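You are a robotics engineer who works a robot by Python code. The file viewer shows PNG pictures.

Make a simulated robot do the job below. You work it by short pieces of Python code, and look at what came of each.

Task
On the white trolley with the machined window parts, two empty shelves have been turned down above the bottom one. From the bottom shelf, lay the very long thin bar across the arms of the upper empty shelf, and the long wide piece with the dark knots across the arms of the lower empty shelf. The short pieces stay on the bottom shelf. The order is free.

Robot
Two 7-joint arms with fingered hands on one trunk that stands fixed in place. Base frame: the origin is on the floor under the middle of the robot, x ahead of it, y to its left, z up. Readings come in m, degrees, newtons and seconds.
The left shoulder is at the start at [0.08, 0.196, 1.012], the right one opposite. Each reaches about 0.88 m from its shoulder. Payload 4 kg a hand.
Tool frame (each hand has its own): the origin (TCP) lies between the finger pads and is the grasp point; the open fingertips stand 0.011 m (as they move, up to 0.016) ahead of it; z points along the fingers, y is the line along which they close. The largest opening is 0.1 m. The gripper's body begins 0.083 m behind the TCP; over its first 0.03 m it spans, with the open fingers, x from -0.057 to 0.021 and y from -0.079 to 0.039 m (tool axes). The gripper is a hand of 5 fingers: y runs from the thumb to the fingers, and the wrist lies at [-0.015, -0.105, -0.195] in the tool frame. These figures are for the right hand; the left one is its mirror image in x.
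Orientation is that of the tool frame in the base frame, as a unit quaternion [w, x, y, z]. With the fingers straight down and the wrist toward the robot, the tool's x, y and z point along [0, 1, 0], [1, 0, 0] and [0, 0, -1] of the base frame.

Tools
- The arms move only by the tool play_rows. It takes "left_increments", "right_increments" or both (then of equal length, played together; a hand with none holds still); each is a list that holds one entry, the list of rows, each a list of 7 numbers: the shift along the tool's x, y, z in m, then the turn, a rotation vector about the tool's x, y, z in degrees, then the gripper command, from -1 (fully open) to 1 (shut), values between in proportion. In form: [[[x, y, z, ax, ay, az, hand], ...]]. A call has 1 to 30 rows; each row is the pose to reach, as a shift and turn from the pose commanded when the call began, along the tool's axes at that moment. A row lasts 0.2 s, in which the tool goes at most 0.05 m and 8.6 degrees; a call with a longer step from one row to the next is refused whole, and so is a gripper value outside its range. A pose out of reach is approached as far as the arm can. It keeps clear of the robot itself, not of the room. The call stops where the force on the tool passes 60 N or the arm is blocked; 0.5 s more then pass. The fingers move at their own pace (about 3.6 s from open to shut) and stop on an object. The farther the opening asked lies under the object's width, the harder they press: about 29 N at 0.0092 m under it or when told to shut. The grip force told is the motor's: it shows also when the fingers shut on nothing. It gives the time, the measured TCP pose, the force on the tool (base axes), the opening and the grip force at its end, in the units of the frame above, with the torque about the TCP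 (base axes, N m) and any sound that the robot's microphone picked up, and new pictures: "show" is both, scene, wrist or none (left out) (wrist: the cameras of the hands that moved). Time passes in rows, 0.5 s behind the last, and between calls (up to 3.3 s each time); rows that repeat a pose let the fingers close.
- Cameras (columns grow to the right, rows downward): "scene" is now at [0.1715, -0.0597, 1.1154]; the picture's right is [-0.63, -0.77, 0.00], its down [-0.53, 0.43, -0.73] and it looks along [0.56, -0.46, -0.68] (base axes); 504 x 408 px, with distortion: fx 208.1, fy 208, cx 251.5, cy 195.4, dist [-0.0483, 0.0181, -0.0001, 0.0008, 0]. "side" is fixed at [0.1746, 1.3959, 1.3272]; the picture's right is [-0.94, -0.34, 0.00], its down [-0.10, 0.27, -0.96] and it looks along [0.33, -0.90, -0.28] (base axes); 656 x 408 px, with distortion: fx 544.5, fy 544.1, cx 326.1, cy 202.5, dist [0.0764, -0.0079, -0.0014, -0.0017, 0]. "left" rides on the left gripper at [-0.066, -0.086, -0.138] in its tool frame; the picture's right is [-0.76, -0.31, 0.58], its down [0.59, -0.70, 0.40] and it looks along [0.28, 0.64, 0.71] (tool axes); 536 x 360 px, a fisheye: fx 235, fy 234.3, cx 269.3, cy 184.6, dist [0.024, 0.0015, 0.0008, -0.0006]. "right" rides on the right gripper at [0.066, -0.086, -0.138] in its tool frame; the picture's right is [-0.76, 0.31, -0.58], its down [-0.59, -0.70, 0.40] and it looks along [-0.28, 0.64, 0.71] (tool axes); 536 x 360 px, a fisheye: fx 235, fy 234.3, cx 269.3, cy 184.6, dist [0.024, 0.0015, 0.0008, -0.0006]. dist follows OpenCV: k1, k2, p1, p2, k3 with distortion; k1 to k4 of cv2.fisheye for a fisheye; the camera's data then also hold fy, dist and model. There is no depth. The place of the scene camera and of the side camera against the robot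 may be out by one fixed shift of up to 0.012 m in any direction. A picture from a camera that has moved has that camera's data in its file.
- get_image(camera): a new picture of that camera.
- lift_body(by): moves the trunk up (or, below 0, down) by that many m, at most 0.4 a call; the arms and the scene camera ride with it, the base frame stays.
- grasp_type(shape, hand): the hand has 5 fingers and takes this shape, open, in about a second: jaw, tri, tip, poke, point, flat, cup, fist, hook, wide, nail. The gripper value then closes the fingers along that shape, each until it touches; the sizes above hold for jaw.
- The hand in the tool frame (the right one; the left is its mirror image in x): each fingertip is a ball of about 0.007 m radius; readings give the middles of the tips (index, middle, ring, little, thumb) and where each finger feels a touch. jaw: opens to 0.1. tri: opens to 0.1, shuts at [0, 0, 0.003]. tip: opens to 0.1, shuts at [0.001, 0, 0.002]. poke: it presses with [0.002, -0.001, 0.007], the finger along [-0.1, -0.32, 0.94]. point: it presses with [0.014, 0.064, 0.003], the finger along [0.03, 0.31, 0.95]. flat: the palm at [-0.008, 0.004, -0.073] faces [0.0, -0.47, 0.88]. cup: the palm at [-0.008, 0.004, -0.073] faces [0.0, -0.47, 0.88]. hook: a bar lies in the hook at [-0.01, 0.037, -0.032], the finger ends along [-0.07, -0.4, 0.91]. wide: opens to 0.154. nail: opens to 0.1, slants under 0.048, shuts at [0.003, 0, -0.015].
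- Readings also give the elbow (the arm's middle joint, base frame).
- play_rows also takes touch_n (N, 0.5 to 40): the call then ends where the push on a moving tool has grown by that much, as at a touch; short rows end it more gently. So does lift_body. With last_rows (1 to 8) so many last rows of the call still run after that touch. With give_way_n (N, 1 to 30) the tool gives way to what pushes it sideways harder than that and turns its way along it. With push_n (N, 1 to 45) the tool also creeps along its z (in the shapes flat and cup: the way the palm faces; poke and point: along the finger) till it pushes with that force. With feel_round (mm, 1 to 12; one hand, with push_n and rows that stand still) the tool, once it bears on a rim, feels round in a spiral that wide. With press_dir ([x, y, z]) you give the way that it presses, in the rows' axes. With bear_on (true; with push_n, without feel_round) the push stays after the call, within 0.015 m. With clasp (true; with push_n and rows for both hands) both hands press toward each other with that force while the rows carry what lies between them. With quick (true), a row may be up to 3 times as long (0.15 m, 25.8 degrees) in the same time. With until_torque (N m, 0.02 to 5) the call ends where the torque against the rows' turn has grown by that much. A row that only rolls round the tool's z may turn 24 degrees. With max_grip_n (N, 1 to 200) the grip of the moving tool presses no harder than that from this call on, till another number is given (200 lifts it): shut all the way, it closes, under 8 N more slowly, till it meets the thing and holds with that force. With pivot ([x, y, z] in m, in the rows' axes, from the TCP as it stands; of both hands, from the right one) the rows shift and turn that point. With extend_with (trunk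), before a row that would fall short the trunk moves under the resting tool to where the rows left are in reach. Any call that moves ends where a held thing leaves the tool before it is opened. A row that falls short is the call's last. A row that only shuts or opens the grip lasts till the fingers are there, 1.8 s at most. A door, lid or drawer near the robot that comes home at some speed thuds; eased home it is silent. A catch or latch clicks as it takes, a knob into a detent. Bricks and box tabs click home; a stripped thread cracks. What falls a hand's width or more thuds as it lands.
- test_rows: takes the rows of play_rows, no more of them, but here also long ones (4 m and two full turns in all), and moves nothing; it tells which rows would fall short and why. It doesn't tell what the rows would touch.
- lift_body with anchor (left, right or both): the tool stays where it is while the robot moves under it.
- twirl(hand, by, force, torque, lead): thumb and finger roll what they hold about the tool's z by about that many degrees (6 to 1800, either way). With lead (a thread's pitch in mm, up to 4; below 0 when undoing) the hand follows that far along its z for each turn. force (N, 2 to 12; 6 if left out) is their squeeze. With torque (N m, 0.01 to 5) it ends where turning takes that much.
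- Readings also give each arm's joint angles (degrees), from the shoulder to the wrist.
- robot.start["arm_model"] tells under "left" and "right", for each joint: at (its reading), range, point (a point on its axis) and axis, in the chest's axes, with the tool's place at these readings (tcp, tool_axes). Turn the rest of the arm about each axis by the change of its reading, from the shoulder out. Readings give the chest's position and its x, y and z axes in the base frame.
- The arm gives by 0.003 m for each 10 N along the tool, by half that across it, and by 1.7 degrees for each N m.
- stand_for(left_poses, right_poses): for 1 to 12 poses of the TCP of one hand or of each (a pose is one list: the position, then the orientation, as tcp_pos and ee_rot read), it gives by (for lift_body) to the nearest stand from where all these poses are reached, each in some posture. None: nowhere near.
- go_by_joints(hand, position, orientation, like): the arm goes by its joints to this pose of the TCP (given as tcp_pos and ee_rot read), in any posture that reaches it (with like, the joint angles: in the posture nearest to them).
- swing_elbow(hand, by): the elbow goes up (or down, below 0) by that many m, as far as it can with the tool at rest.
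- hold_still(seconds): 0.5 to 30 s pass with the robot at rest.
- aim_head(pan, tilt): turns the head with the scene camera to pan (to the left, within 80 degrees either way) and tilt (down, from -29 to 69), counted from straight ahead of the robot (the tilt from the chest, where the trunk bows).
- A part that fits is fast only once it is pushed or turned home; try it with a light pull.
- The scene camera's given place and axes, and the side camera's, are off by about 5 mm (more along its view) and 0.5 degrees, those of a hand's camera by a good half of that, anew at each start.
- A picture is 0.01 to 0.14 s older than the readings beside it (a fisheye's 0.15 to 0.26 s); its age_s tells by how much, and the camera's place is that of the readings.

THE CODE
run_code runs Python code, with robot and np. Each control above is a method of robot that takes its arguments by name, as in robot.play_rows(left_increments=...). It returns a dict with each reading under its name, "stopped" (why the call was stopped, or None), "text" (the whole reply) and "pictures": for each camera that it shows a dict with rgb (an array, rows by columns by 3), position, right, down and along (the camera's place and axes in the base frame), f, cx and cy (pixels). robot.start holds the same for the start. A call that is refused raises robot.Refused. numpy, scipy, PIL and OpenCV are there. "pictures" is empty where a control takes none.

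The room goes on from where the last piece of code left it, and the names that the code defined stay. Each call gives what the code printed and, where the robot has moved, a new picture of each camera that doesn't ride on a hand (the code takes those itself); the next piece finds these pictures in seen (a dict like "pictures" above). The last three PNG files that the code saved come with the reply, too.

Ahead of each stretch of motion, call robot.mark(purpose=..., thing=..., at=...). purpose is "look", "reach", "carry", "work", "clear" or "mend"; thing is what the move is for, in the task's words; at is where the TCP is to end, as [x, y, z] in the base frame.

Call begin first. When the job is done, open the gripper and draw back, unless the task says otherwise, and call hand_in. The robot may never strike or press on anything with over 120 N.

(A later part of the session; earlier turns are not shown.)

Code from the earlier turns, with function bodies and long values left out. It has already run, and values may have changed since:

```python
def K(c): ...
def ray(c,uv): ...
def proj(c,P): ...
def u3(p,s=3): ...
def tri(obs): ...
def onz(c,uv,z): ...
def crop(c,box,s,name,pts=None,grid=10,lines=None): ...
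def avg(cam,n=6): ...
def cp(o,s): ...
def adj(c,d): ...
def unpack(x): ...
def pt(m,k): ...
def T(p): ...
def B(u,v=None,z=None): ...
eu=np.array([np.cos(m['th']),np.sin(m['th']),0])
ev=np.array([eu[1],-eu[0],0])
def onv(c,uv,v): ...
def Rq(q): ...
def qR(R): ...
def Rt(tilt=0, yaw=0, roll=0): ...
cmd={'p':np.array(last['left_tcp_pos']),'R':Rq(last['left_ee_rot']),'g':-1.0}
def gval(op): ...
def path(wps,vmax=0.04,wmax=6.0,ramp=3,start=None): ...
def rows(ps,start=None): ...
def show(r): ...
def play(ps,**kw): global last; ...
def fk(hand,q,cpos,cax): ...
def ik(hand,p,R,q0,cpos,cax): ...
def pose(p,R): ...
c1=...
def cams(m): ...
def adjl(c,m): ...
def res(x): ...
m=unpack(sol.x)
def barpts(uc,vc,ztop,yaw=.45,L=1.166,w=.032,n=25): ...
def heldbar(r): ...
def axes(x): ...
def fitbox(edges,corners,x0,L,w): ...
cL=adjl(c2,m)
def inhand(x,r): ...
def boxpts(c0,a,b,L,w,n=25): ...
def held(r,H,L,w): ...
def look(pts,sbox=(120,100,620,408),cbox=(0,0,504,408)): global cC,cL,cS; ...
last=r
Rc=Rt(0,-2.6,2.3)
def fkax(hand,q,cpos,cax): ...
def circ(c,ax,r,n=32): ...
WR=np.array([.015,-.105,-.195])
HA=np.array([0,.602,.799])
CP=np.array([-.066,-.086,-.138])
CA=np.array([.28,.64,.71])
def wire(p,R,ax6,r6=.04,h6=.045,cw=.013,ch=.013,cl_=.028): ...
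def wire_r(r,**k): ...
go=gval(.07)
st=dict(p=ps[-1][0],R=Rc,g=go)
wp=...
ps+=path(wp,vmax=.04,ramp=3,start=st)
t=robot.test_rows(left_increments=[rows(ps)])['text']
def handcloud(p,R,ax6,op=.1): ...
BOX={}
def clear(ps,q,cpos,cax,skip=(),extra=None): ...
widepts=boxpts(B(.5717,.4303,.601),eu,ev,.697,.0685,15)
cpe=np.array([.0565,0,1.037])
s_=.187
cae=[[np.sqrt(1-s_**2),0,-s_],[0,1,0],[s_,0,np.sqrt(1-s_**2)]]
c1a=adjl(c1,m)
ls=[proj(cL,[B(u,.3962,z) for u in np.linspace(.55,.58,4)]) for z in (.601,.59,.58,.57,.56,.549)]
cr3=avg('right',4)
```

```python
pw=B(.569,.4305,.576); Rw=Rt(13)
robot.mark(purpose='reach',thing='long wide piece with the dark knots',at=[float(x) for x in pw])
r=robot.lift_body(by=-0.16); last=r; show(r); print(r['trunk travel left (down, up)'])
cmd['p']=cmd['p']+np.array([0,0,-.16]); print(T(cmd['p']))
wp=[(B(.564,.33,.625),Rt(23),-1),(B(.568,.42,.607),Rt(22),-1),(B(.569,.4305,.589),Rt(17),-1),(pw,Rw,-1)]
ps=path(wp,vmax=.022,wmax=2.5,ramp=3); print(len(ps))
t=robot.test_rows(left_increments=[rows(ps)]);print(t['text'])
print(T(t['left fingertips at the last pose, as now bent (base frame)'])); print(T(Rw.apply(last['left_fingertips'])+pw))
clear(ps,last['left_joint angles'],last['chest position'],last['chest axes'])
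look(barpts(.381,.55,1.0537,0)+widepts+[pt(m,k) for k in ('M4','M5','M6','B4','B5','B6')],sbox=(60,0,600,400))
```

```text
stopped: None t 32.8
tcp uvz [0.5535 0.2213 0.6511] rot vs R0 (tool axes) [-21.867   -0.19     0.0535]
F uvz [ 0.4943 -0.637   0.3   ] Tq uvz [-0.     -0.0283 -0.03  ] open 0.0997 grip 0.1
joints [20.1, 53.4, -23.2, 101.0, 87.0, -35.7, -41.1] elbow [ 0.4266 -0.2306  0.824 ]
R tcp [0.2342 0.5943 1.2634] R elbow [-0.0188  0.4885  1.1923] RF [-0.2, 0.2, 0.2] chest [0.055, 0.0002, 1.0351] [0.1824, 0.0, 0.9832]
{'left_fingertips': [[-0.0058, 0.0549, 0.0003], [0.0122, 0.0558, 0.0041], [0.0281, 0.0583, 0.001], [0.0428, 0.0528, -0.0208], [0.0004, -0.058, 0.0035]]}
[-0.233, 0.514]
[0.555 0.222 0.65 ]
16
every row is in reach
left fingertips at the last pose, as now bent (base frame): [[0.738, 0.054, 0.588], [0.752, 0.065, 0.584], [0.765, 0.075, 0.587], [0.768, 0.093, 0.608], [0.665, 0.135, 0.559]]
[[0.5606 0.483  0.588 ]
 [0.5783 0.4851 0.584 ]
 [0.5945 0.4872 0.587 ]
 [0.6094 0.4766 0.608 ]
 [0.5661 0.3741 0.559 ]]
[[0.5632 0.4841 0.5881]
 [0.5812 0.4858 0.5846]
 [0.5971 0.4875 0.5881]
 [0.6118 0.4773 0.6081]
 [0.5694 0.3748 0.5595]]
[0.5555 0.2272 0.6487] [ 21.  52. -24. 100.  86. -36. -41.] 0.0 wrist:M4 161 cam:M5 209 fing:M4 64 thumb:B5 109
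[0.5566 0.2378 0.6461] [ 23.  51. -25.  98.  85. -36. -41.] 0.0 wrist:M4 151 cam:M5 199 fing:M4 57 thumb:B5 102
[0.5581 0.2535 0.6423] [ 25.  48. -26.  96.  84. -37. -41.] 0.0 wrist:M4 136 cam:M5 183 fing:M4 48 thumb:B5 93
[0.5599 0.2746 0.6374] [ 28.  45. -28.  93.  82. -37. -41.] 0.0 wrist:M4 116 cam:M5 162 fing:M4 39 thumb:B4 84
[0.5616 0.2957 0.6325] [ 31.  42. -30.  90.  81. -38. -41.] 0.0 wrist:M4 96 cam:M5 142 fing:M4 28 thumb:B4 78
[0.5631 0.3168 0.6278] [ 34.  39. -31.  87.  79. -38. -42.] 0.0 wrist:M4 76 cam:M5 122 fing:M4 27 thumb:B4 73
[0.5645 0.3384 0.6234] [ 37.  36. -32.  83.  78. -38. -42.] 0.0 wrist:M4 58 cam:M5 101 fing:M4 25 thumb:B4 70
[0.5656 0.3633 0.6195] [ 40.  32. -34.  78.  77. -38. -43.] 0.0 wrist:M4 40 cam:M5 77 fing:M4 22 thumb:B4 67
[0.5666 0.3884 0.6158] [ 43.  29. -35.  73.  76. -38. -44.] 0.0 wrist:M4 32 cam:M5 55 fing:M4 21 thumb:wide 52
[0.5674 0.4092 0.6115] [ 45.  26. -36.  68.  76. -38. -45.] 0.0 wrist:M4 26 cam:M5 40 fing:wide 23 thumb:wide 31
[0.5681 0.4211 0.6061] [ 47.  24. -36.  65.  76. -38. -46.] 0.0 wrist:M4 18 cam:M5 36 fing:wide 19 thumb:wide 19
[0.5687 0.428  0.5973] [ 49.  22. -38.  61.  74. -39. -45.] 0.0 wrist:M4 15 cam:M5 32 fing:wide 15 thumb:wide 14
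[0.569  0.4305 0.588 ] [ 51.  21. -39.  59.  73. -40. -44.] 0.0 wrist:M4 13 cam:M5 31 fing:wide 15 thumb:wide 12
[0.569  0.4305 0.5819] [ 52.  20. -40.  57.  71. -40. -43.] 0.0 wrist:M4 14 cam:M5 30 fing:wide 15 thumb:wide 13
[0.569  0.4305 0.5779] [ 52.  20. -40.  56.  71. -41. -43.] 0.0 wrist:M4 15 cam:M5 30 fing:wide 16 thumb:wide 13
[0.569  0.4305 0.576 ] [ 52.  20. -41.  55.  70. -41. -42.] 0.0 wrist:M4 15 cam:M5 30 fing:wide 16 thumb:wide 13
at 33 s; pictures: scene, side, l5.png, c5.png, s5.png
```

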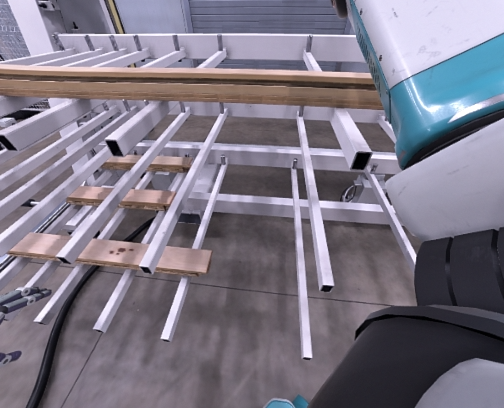

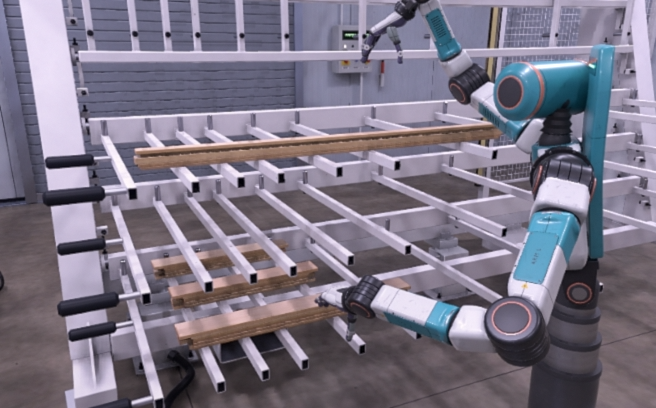

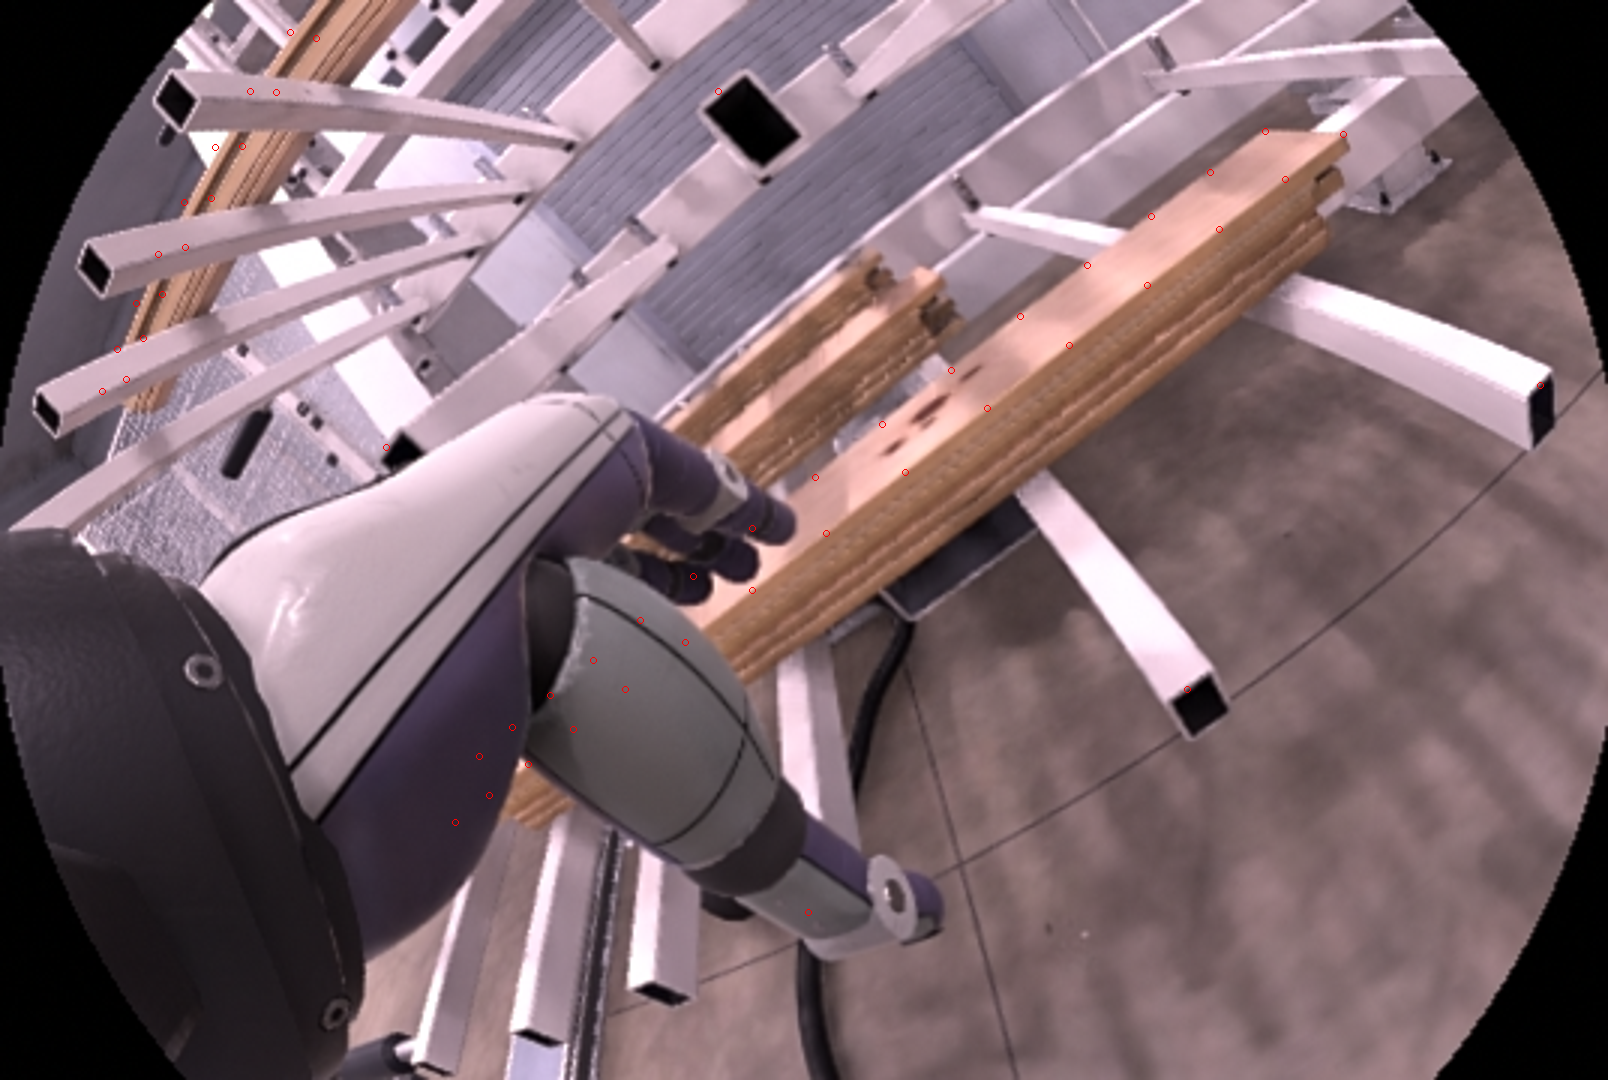

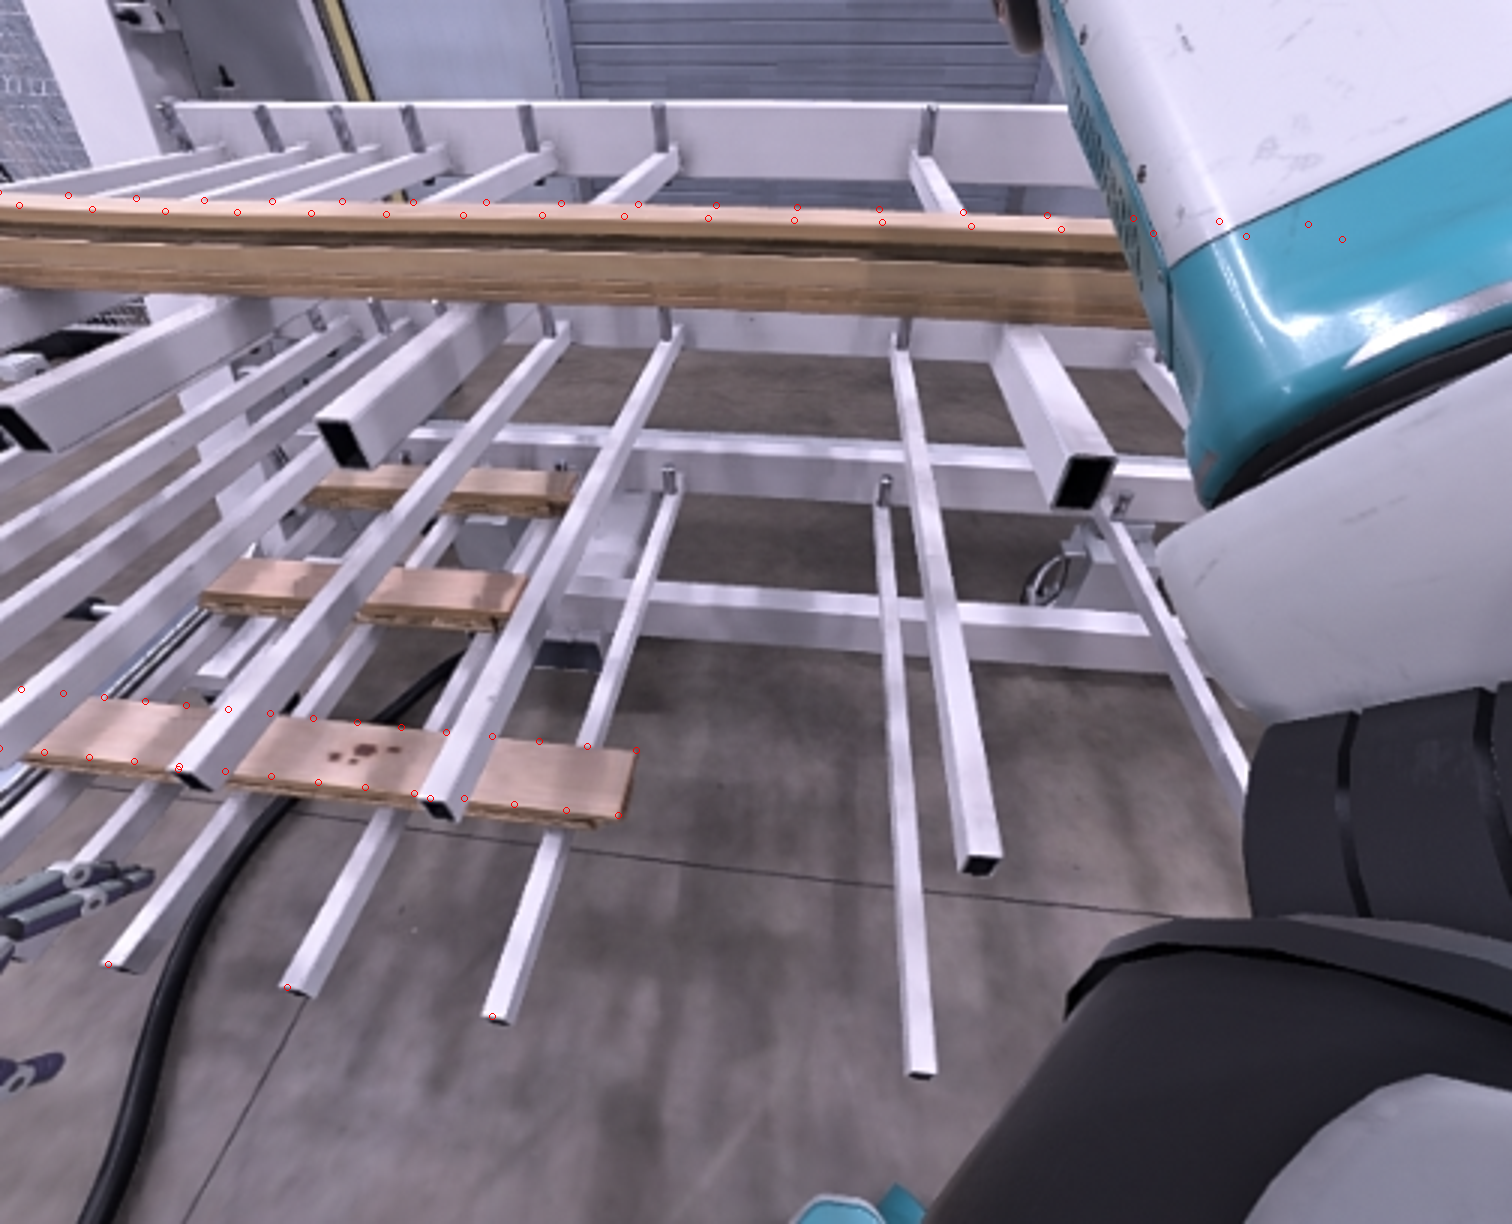

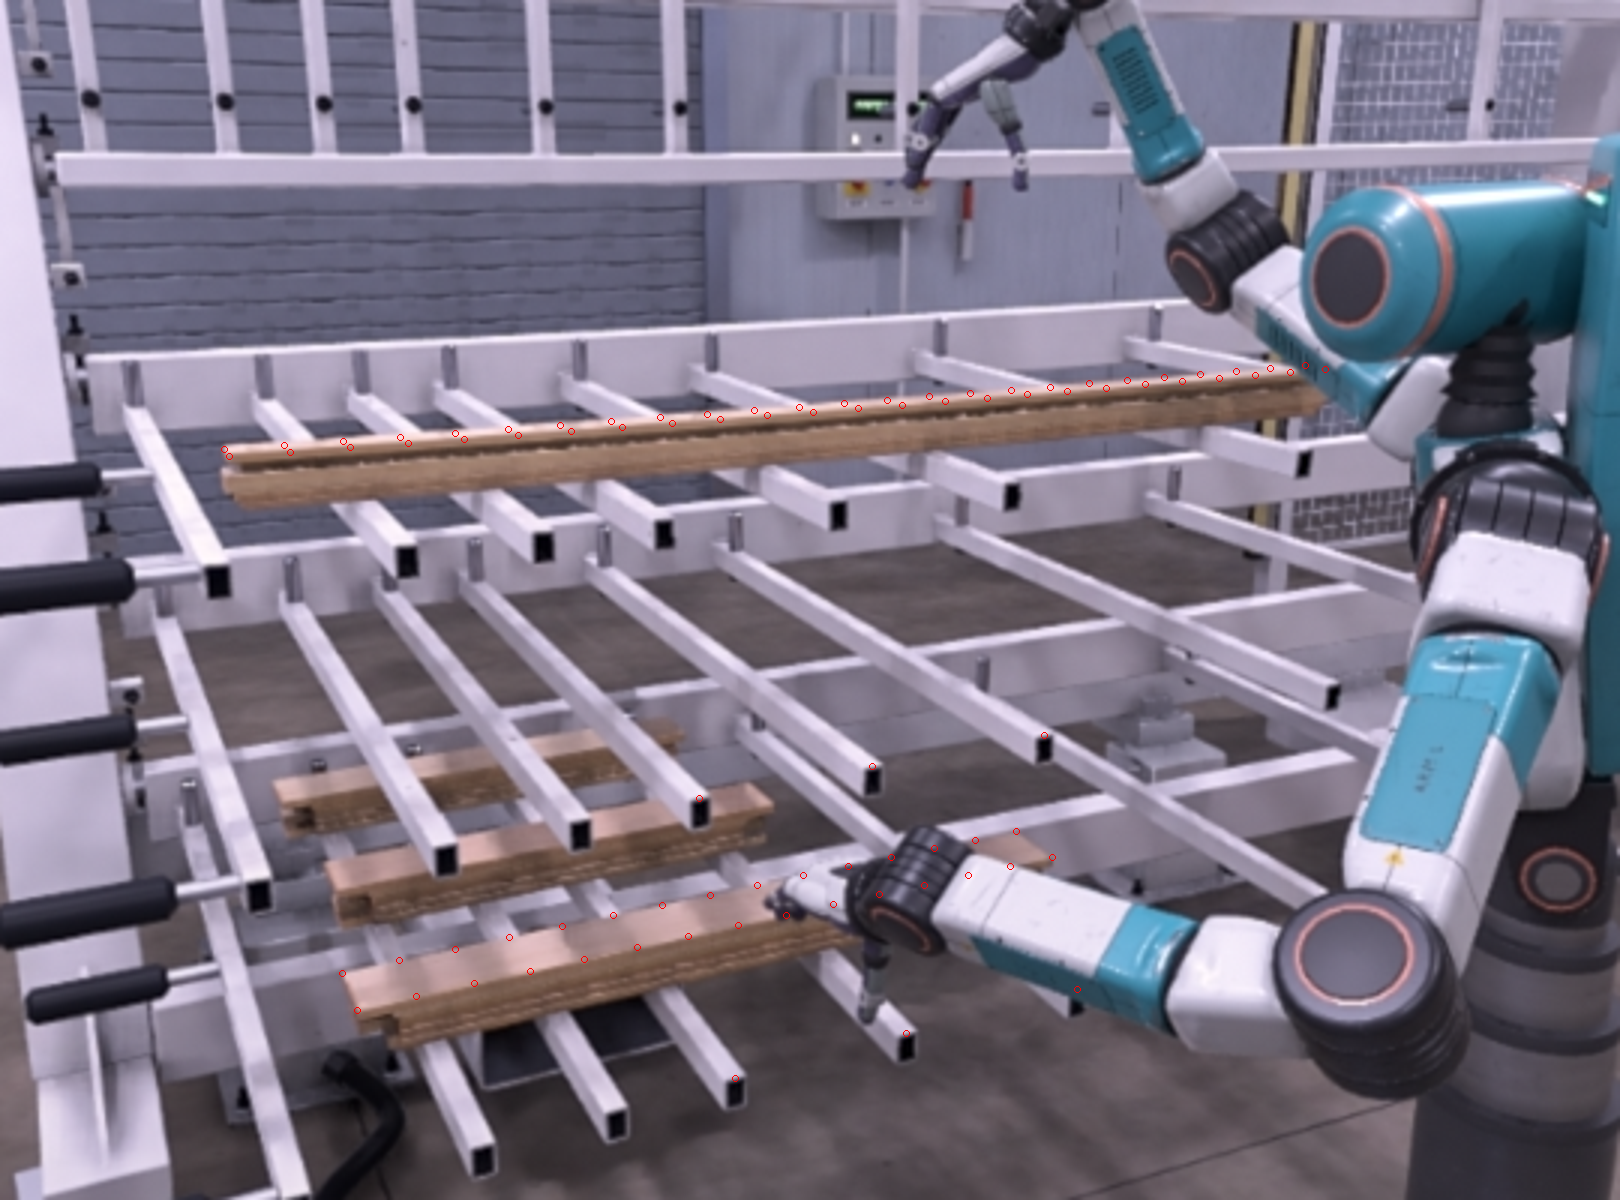

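```python
r=play(ps)
if r['stopped'] is None and np.linalg.norm(r['left_force'])<4 and np.linalg.norm(np.array(r['left_tcp_pos'])-pw)<.007:
    r=play([(pw,Rw,1.0)]*2)
look(widepts,sbox=(140,200,480,400))
```

```text
stopped: None t 36.4
tcp uvz [0.5674 0.4305 0.575 ] rot vs R0 (tool axes) [-13.03    -0.0448  -0.0385]
F uvz [0.9198 0.4939 0.6   ] Tq uvz [ 0.0071 -0.0071 -0.02  ] open 0.0997 grip 0.1
joints [52.0, 19.6, -40.2, 56.1, 69.8, -41.3, -42.3] elbow [0.4246 0.0134 0.7988]
R tcp [0.2348 0.595  1.2621] R elbow [-0.0188  0.4885  1.1923] RF [0.0, 0.8, 0.9] chest [0.0553, 0.0001, 1.0349] [0.1828, -0.0001, 0.9832]
{'left_fingertips': [[-0.0058, 0.0549, 0.0003], [0.0122, 0.0558, 0.0041], [0.0281, 0.0583, 0.001], [0.0428, 0.0528, -0.0208], [0.0004, -0.058, 0.0035]]}
stopped: None t 39.6
tcp uvz [0.5672 0.4306 0.5789] rot vs R0 (tool axes) [-12.7304  -0.1693   0.2177]
F uvz [-0.2801  2.4045  3.    ] Tq uvz [ 0.2898 -0.064  -0.14  ] open 0.0583 grip 29.4
joints [52.4, 19.6, -40.4, 56.1, 69.7, -41.9, -41.9] elbow [0.4254 0.0134 0.8014]
R tcp [0.2346 0.595  1.262 ] R elbow [-0.0188  0.4885  1.1923] RF [-0.5, -0.1, -0.1] chest [0.0551, 0.0, 1.035] [0.1825, -0.0002, 0.9832]
{'left_fingertips': [[-0.006, 0.0449, 0.0026], [0.0107, 0.0337, 0.0024], [0.0271, 0.0379, -0.0003], [0.0433, 0.0494, -0.0173], [-0.0008, -0.0354, 0.0028]], 'left_touch': [[-0.0077, 0.0367, -0.019], [0.0105, 0.0353, -0.008], [0.0272, 0.0362, -0.0176], None, [-0.0009, -0.0312, 0.004]]}
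at 40 s; pictures: scene, side, l6.png, c6.png, s6.png
```

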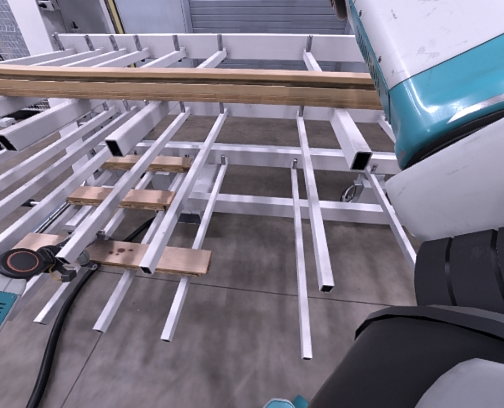

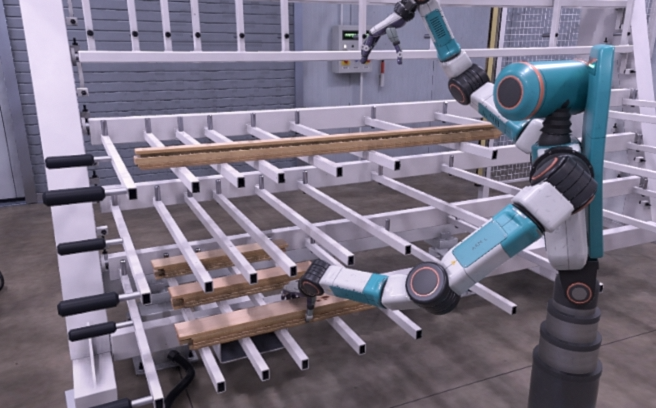

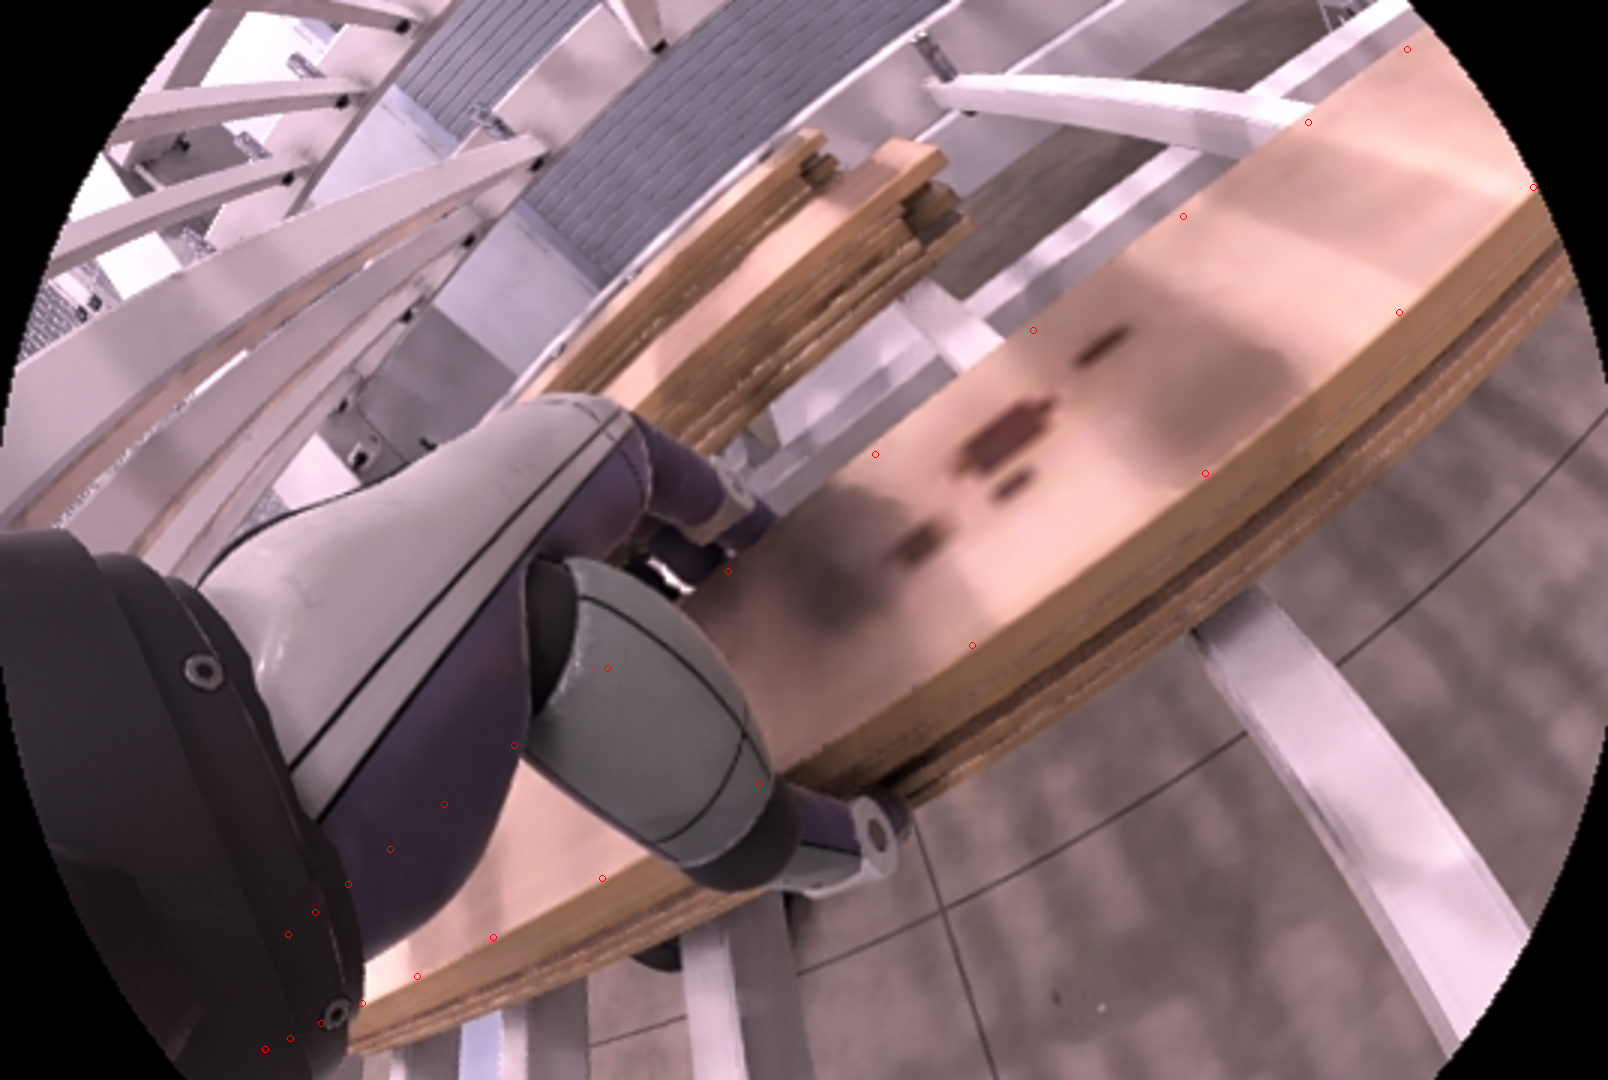

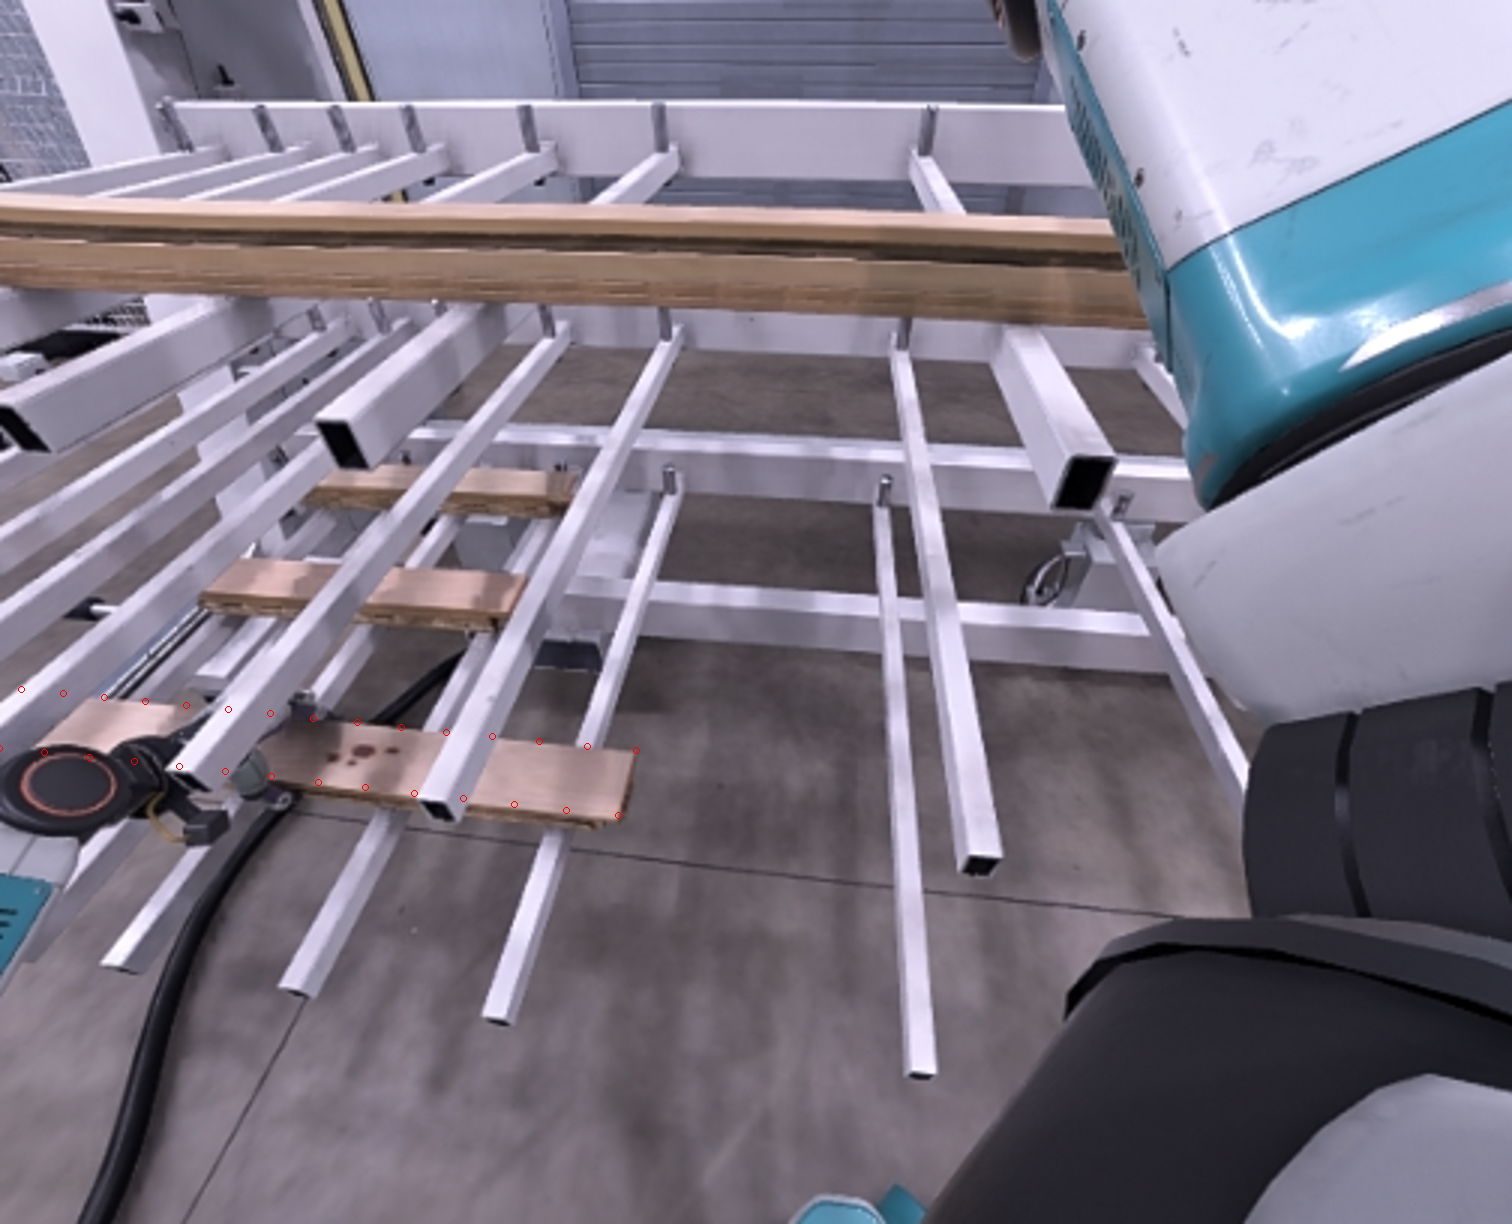

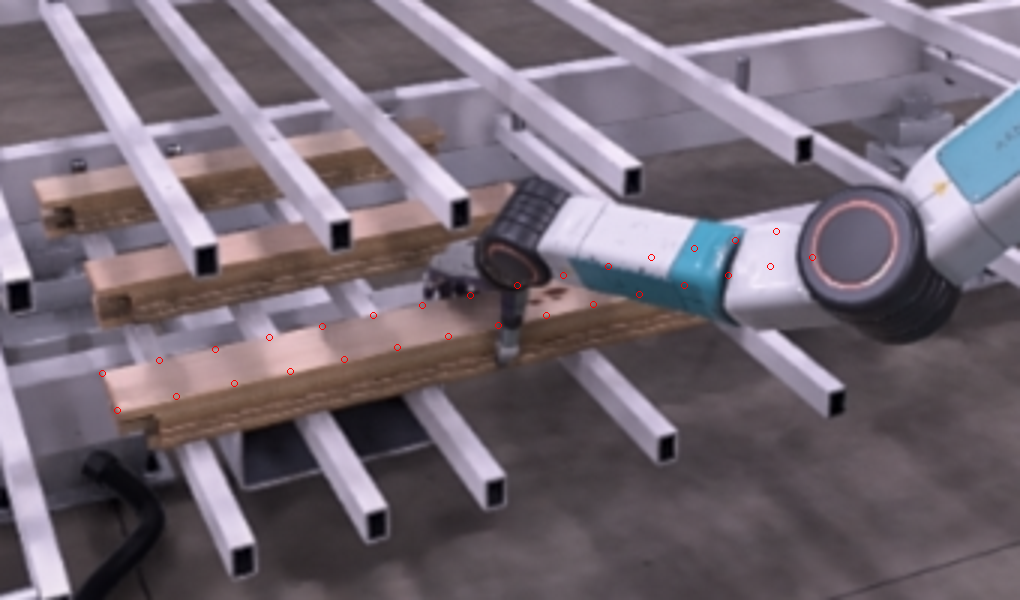

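```python
robot.mark(purpose='carry',thing='long wide piece with the dark knots',at=[float(x) for x in B(.562,.45,.805)])
ps=path([(B(.569,.423,.598),Rw,1),(B(.567,.375,.618),Rw,1)],vmax=.012,ramp=3)
clear(ps,last['left_joint angles'],last['chest position'],last['chest axes'],skip=('wide',))
r=play(ps)
t=T(r['left_tcp_pos'])
look(boxpts(B(t[0]+.0045,t[1]-.001,t[2]+.022),eu,ev,.697,.0685,15),sbox=(140,200,480,400))
```

```text
[0.569  0.4301 0.579 ] [ 52.  20. -40.  56.  70. -42. -42.] 0.0 wrist:M4 13 cam:M5 27 fing:B4 26 thumb:B4 53
[0.569  0.4288 0.5849] [ 52.  20. -40.  58.  69. -42. -40.] 0.0 wrist:M4 10 cam:M5 23 fing:B4 32 thumb:B4 55
[0.569  0.426  0.5928] [ 52.  21. -40.  60.  68. -43. -39.] 0.0 wrist:M4 9 cam:M5 18 fing:M4 32 thumb:B4 58
[0.569  0.4212 0.6001] [ 52.  23. -40.  63.  68. -44. -37.] 0.0 wrist:M4 8 cam:M5 16 fing:M4 25 thumb:B4 62
[0.5688 0.4145 0.6061] [ 51.  24. -40.  65.  67. -44. -35.] 0.0 wrist:M4 10 cam:M5 17 fing:M4 20 thumb:B4 66
[0.5684 0.4056 0.6114] [ 50.  26. -40.  68.  67. -45. -34.] 0.0 wrist:M4 14 cam:M5 18 fing:M4 15 thumb:B4 69
[0.5679 0.3947 0.6154] [ 49.  28. -39.  71.  67. -46. -33.] 0.0 wrist:M4 19 cam:M5 25 fing:M4 12 thumb:B4 73
[0.5675 0.3853 0.6173] [ 48.  29. -39.  73.  67. -46. -32.] 0.0 wrist:M4 19 cam:M5 34 fing:M4 11 thumb:B4 74
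[0.5672 0.3785 0.6179] [ 47.  30. -39.  75.  67. -46. -31.] 0.0 wrist:M4 22 cam:M5 40 fing:M4 11 thumb:B4 75
[0.567 0.375 0.618] [ 47.  31. -39.  75.  67. -46. -31.] 0.0 wrist:M4 24 cam:M5 44 fing:M4 11 thumb:B4 75
stopped: None t 41.9
tcp uvz [0.5651 0.3747 0.6159] rot vs R0 (tool axes) [-13.0967  -0.1949   0.0677]
F uvz [ 0.7776 -0.213  -8.7   ] Tq uvz [-0.0566 -0.0282 -0.02  ] open 0.0555 grip 29.0
joints [46.2, 30.6, -38.3, 75.7, 67.1, -45.9, -31.5] elbow [ 0.4452 -0.0591  0.7972]
R tcp [0.2357 0.5948 1.2619] R elbow [-0.0188  0.4885  1.1923] RF [1.1, 0.2, -0.1] chest [0.0555, -0.0013, 1.0343] [0.1836, 0.0002, 0.983]
{'left_fingertips': [[-0.0053, 0.0422, 0.0033], [0.011, 0.0327, 0.0022], [0.0272, 0.0358, -0.0003], [0.0433, 0.0494, -0.0173], [-0.0008, -0.0354, 0.0028]], 'left_touch': [[-0.0074, 0.0348, -0.0182], [0.0113, 0.0332, -0.0081], [0.0283, 0.0325, -0.0087], None, [-0.0004, -0.0307, 0.0009]]}
at 42 s; pictures: scene, side, l7.png, c7.png, s7.png
```

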